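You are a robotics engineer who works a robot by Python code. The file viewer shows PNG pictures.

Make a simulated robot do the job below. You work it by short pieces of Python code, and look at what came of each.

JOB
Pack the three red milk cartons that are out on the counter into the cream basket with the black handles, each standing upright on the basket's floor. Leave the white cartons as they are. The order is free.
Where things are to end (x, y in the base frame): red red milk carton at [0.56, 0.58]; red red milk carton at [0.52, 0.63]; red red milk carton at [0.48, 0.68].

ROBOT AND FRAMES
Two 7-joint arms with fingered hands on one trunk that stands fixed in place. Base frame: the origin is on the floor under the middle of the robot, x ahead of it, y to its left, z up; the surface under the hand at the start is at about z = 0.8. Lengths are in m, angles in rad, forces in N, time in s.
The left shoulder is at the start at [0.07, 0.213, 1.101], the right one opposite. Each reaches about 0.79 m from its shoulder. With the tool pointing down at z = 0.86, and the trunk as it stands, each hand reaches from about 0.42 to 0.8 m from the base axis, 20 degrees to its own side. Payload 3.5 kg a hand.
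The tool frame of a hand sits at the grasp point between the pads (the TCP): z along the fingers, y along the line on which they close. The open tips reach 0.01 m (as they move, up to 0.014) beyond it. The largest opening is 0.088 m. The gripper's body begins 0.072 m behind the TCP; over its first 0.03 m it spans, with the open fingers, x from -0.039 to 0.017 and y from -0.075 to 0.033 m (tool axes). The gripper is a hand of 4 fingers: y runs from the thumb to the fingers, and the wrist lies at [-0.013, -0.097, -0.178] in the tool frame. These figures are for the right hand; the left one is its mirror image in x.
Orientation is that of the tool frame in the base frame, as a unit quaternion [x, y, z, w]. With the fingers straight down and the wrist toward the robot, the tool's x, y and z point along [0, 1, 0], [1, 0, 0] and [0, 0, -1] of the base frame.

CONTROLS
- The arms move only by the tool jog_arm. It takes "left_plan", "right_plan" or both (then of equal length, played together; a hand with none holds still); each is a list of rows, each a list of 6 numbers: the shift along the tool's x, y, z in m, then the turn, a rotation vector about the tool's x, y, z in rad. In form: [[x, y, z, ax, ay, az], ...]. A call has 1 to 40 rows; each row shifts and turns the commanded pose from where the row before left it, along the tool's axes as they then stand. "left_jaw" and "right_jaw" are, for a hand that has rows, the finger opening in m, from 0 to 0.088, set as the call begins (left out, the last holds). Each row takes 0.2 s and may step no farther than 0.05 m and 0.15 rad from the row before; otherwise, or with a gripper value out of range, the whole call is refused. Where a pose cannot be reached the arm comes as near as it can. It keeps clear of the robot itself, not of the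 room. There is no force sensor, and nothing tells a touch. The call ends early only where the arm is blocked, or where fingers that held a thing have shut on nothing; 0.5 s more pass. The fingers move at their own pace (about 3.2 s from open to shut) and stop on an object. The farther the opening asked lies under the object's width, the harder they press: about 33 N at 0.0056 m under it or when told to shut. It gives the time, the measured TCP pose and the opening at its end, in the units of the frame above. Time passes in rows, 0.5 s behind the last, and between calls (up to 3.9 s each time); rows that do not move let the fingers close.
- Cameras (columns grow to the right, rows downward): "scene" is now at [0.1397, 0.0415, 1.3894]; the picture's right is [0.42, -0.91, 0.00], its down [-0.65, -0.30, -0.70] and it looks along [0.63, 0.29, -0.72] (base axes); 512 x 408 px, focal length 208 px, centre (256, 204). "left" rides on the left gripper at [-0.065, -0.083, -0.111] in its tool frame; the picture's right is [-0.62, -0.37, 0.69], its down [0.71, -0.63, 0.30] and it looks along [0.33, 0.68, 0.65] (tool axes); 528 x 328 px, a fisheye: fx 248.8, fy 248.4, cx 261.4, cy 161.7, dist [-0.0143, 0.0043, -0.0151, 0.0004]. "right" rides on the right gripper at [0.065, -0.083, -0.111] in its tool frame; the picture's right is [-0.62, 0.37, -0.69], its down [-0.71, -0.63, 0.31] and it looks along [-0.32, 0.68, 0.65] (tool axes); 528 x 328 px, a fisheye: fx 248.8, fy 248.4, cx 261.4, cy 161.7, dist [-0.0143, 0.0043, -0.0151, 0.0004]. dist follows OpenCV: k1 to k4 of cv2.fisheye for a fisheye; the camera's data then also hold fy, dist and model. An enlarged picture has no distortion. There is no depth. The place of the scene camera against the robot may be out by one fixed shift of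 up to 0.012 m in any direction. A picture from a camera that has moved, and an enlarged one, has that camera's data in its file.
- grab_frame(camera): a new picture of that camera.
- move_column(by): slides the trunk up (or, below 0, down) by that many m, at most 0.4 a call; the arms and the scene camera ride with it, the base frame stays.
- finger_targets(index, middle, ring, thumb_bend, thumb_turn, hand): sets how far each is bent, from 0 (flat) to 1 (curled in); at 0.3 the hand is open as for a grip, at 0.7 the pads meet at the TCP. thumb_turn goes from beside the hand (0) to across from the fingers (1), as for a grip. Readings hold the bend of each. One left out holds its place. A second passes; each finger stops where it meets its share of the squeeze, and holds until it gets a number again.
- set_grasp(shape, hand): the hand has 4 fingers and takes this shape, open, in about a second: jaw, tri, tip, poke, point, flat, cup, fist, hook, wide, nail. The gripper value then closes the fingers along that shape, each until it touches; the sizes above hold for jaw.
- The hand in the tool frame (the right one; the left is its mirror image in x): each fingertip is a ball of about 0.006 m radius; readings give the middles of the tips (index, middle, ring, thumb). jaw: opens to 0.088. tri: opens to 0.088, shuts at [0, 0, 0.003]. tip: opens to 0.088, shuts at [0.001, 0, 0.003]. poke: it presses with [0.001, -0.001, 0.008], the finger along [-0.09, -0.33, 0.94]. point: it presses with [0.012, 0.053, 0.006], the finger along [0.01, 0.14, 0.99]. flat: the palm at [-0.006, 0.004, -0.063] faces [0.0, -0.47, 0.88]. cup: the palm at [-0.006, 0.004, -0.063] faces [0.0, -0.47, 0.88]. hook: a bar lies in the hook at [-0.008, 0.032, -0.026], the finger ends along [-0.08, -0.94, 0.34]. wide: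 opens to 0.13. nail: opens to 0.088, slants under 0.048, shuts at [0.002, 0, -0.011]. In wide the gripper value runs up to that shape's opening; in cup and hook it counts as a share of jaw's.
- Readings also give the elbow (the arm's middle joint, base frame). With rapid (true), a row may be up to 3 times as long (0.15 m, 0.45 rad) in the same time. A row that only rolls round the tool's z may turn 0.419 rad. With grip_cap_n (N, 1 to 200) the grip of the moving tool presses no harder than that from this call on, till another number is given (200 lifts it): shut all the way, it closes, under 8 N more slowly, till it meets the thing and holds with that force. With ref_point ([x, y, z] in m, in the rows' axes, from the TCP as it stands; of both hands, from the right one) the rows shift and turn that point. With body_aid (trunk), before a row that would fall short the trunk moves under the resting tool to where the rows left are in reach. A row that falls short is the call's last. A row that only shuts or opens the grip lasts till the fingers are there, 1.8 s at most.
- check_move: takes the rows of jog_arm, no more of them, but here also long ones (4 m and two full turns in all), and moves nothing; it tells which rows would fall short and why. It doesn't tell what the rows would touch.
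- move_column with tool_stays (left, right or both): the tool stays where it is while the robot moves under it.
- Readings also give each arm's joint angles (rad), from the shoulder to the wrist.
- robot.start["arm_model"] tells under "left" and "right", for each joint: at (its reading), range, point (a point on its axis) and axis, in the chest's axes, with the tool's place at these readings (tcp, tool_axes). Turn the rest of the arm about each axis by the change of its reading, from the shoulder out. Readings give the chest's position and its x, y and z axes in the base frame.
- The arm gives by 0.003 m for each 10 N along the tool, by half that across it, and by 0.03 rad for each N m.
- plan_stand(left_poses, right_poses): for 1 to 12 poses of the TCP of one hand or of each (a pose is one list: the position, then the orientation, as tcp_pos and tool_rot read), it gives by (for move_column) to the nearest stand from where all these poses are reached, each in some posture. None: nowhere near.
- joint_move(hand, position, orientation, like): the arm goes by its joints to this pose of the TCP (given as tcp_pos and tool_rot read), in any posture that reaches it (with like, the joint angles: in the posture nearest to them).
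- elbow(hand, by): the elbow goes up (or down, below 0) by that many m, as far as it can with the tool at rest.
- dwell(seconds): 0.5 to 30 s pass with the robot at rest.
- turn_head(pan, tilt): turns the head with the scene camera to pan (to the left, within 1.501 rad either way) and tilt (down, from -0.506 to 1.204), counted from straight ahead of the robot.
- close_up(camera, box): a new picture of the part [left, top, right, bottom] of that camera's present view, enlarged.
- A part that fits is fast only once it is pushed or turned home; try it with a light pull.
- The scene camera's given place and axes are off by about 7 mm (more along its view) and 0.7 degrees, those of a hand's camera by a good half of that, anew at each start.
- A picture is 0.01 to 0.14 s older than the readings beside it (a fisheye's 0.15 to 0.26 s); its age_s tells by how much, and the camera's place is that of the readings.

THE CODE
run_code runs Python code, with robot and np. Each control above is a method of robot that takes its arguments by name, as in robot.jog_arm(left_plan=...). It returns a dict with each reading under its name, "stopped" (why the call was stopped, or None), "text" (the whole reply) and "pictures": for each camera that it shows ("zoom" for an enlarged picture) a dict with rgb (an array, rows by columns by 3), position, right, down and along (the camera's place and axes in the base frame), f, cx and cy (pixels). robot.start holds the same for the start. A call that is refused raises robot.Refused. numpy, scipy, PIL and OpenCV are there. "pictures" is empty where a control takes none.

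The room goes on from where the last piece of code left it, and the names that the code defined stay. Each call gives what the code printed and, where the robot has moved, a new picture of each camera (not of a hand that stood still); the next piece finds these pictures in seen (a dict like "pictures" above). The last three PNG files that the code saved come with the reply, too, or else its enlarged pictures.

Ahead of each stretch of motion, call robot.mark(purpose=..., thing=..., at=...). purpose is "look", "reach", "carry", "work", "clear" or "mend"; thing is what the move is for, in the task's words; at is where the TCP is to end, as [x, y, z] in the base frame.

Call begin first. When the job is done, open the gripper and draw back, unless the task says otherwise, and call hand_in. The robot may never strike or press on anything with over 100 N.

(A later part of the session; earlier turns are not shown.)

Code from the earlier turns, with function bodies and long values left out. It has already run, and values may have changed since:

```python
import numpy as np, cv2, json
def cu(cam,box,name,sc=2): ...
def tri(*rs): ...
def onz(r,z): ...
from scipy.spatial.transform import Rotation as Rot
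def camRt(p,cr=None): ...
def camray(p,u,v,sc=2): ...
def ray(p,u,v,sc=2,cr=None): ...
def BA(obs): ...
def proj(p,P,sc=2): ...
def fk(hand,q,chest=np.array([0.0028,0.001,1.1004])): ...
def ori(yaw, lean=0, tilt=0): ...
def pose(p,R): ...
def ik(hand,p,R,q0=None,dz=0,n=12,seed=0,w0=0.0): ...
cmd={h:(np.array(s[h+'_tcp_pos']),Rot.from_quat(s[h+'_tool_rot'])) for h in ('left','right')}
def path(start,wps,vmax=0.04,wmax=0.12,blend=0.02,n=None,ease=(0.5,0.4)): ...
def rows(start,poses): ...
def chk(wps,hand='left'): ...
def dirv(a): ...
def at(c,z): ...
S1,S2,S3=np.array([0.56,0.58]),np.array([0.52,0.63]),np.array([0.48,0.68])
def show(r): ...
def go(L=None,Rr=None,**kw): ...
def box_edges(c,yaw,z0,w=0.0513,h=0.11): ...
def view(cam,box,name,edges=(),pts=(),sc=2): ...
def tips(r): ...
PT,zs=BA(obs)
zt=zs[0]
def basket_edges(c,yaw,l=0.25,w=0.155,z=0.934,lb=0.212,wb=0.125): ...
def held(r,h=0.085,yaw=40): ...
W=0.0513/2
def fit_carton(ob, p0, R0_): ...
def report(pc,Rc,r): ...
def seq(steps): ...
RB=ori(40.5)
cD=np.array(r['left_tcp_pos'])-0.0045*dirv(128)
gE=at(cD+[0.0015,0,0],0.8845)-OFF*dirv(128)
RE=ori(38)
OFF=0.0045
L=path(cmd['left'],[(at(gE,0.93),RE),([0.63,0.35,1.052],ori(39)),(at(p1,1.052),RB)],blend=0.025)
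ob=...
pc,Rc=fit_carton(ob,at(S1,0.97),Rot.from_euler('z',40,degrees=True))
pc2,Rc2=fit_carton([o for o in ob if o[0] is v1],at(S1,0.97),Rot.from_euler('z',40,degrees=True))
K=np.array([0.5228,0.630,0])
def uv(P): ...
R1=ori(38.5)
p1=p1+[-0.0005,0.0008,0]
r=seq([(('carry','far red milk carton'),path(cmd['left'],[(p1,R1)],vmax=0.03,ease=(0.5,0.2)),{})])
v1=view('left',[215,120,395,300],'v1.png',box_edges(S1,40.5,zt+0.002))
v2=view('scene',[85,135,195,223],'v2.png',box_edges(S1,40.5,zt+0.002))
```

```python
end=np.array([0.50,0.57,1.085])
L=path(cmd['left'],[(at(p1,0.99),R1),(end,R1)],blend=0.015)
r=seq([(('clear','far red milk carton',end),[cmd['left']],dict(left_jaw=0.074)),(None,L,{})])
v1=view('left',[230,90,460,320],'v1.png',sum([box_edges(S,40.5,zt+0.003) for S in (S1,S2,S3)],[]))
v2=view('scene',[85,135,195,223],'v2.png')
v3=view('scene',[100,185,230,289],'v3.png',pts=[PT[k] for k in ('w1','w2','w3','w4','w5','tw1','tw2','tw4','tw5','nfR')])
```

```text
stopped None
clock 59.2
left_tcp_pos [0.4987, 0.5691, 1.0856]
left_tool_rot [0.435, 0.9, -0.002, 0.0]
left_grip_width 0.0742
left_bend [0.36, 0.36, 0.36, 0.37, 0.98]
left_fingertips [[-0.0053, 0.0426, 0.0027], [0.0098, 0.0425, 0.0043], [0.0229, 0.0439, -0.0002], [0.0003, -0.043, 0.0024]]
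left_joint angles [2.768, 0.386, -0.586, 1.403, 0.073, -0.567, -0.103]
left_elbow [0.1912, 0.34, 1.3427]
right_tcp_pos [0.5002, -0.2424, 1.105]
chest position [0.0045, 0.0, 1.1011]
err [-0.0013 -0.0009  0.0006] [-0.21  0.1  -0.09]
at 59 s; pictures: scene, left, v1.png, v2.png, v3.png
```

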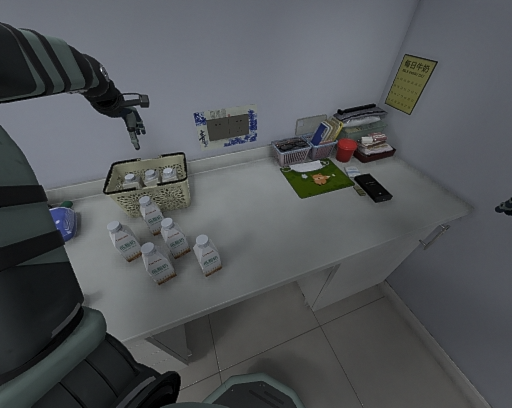

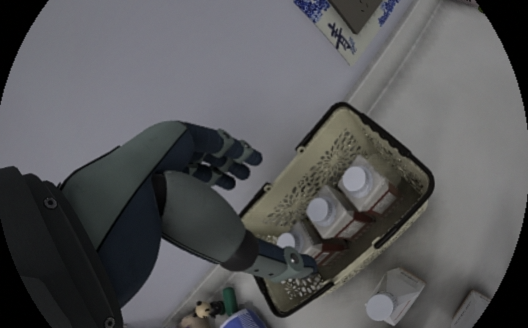

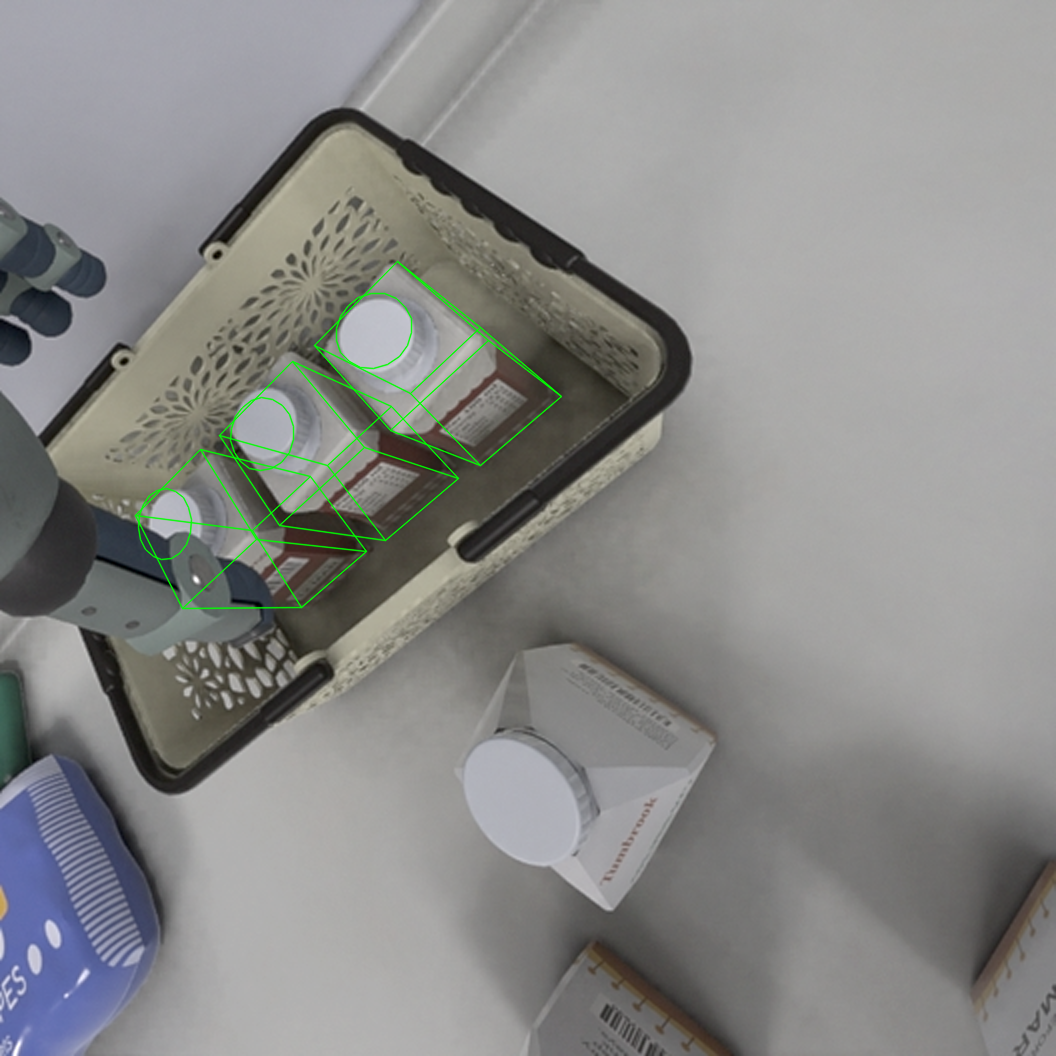

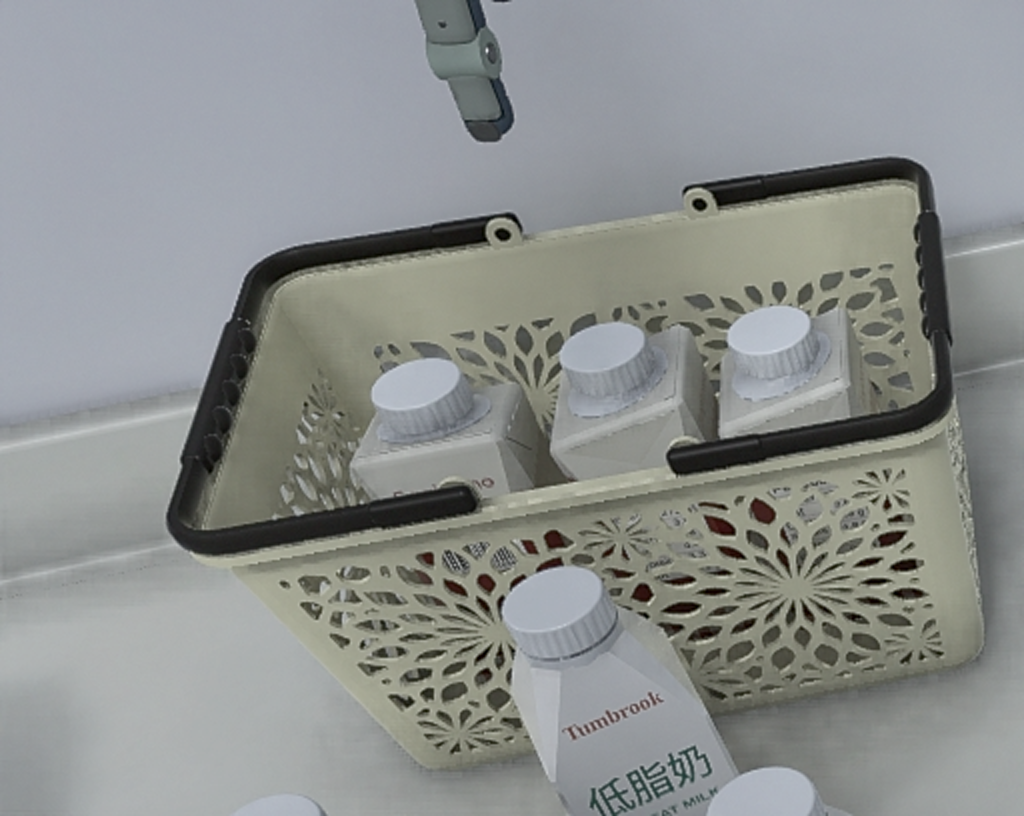

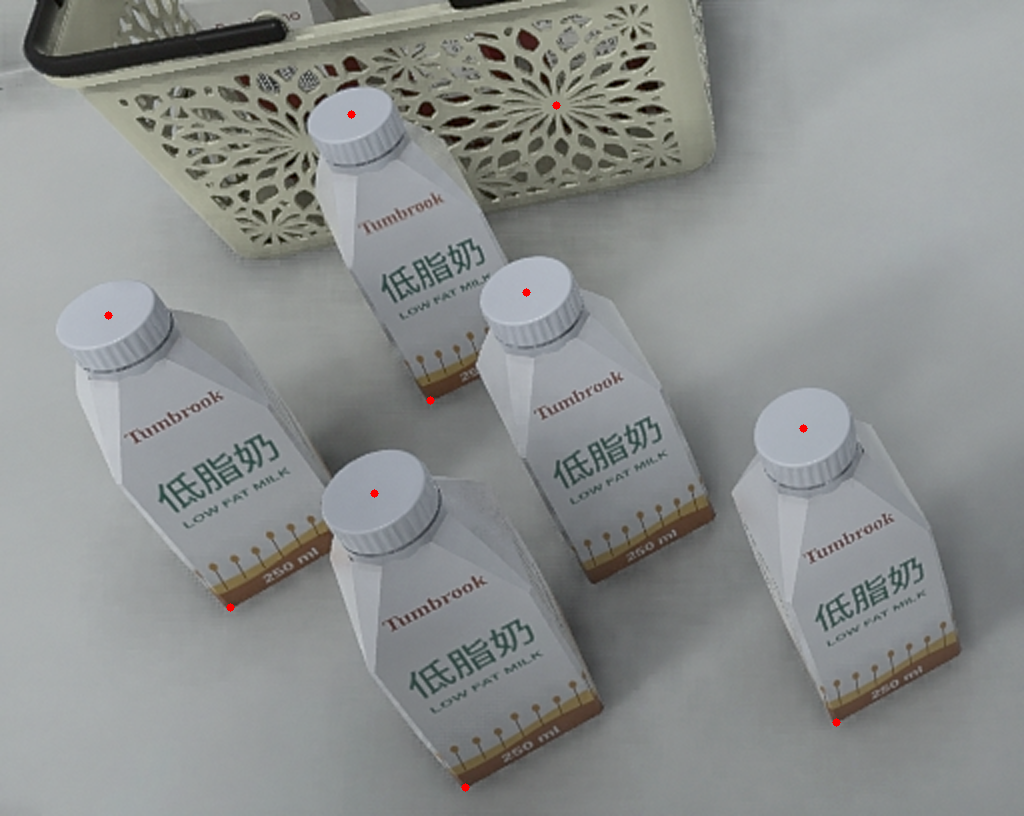

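Request:
hand_in()

```text
Handed in.
```

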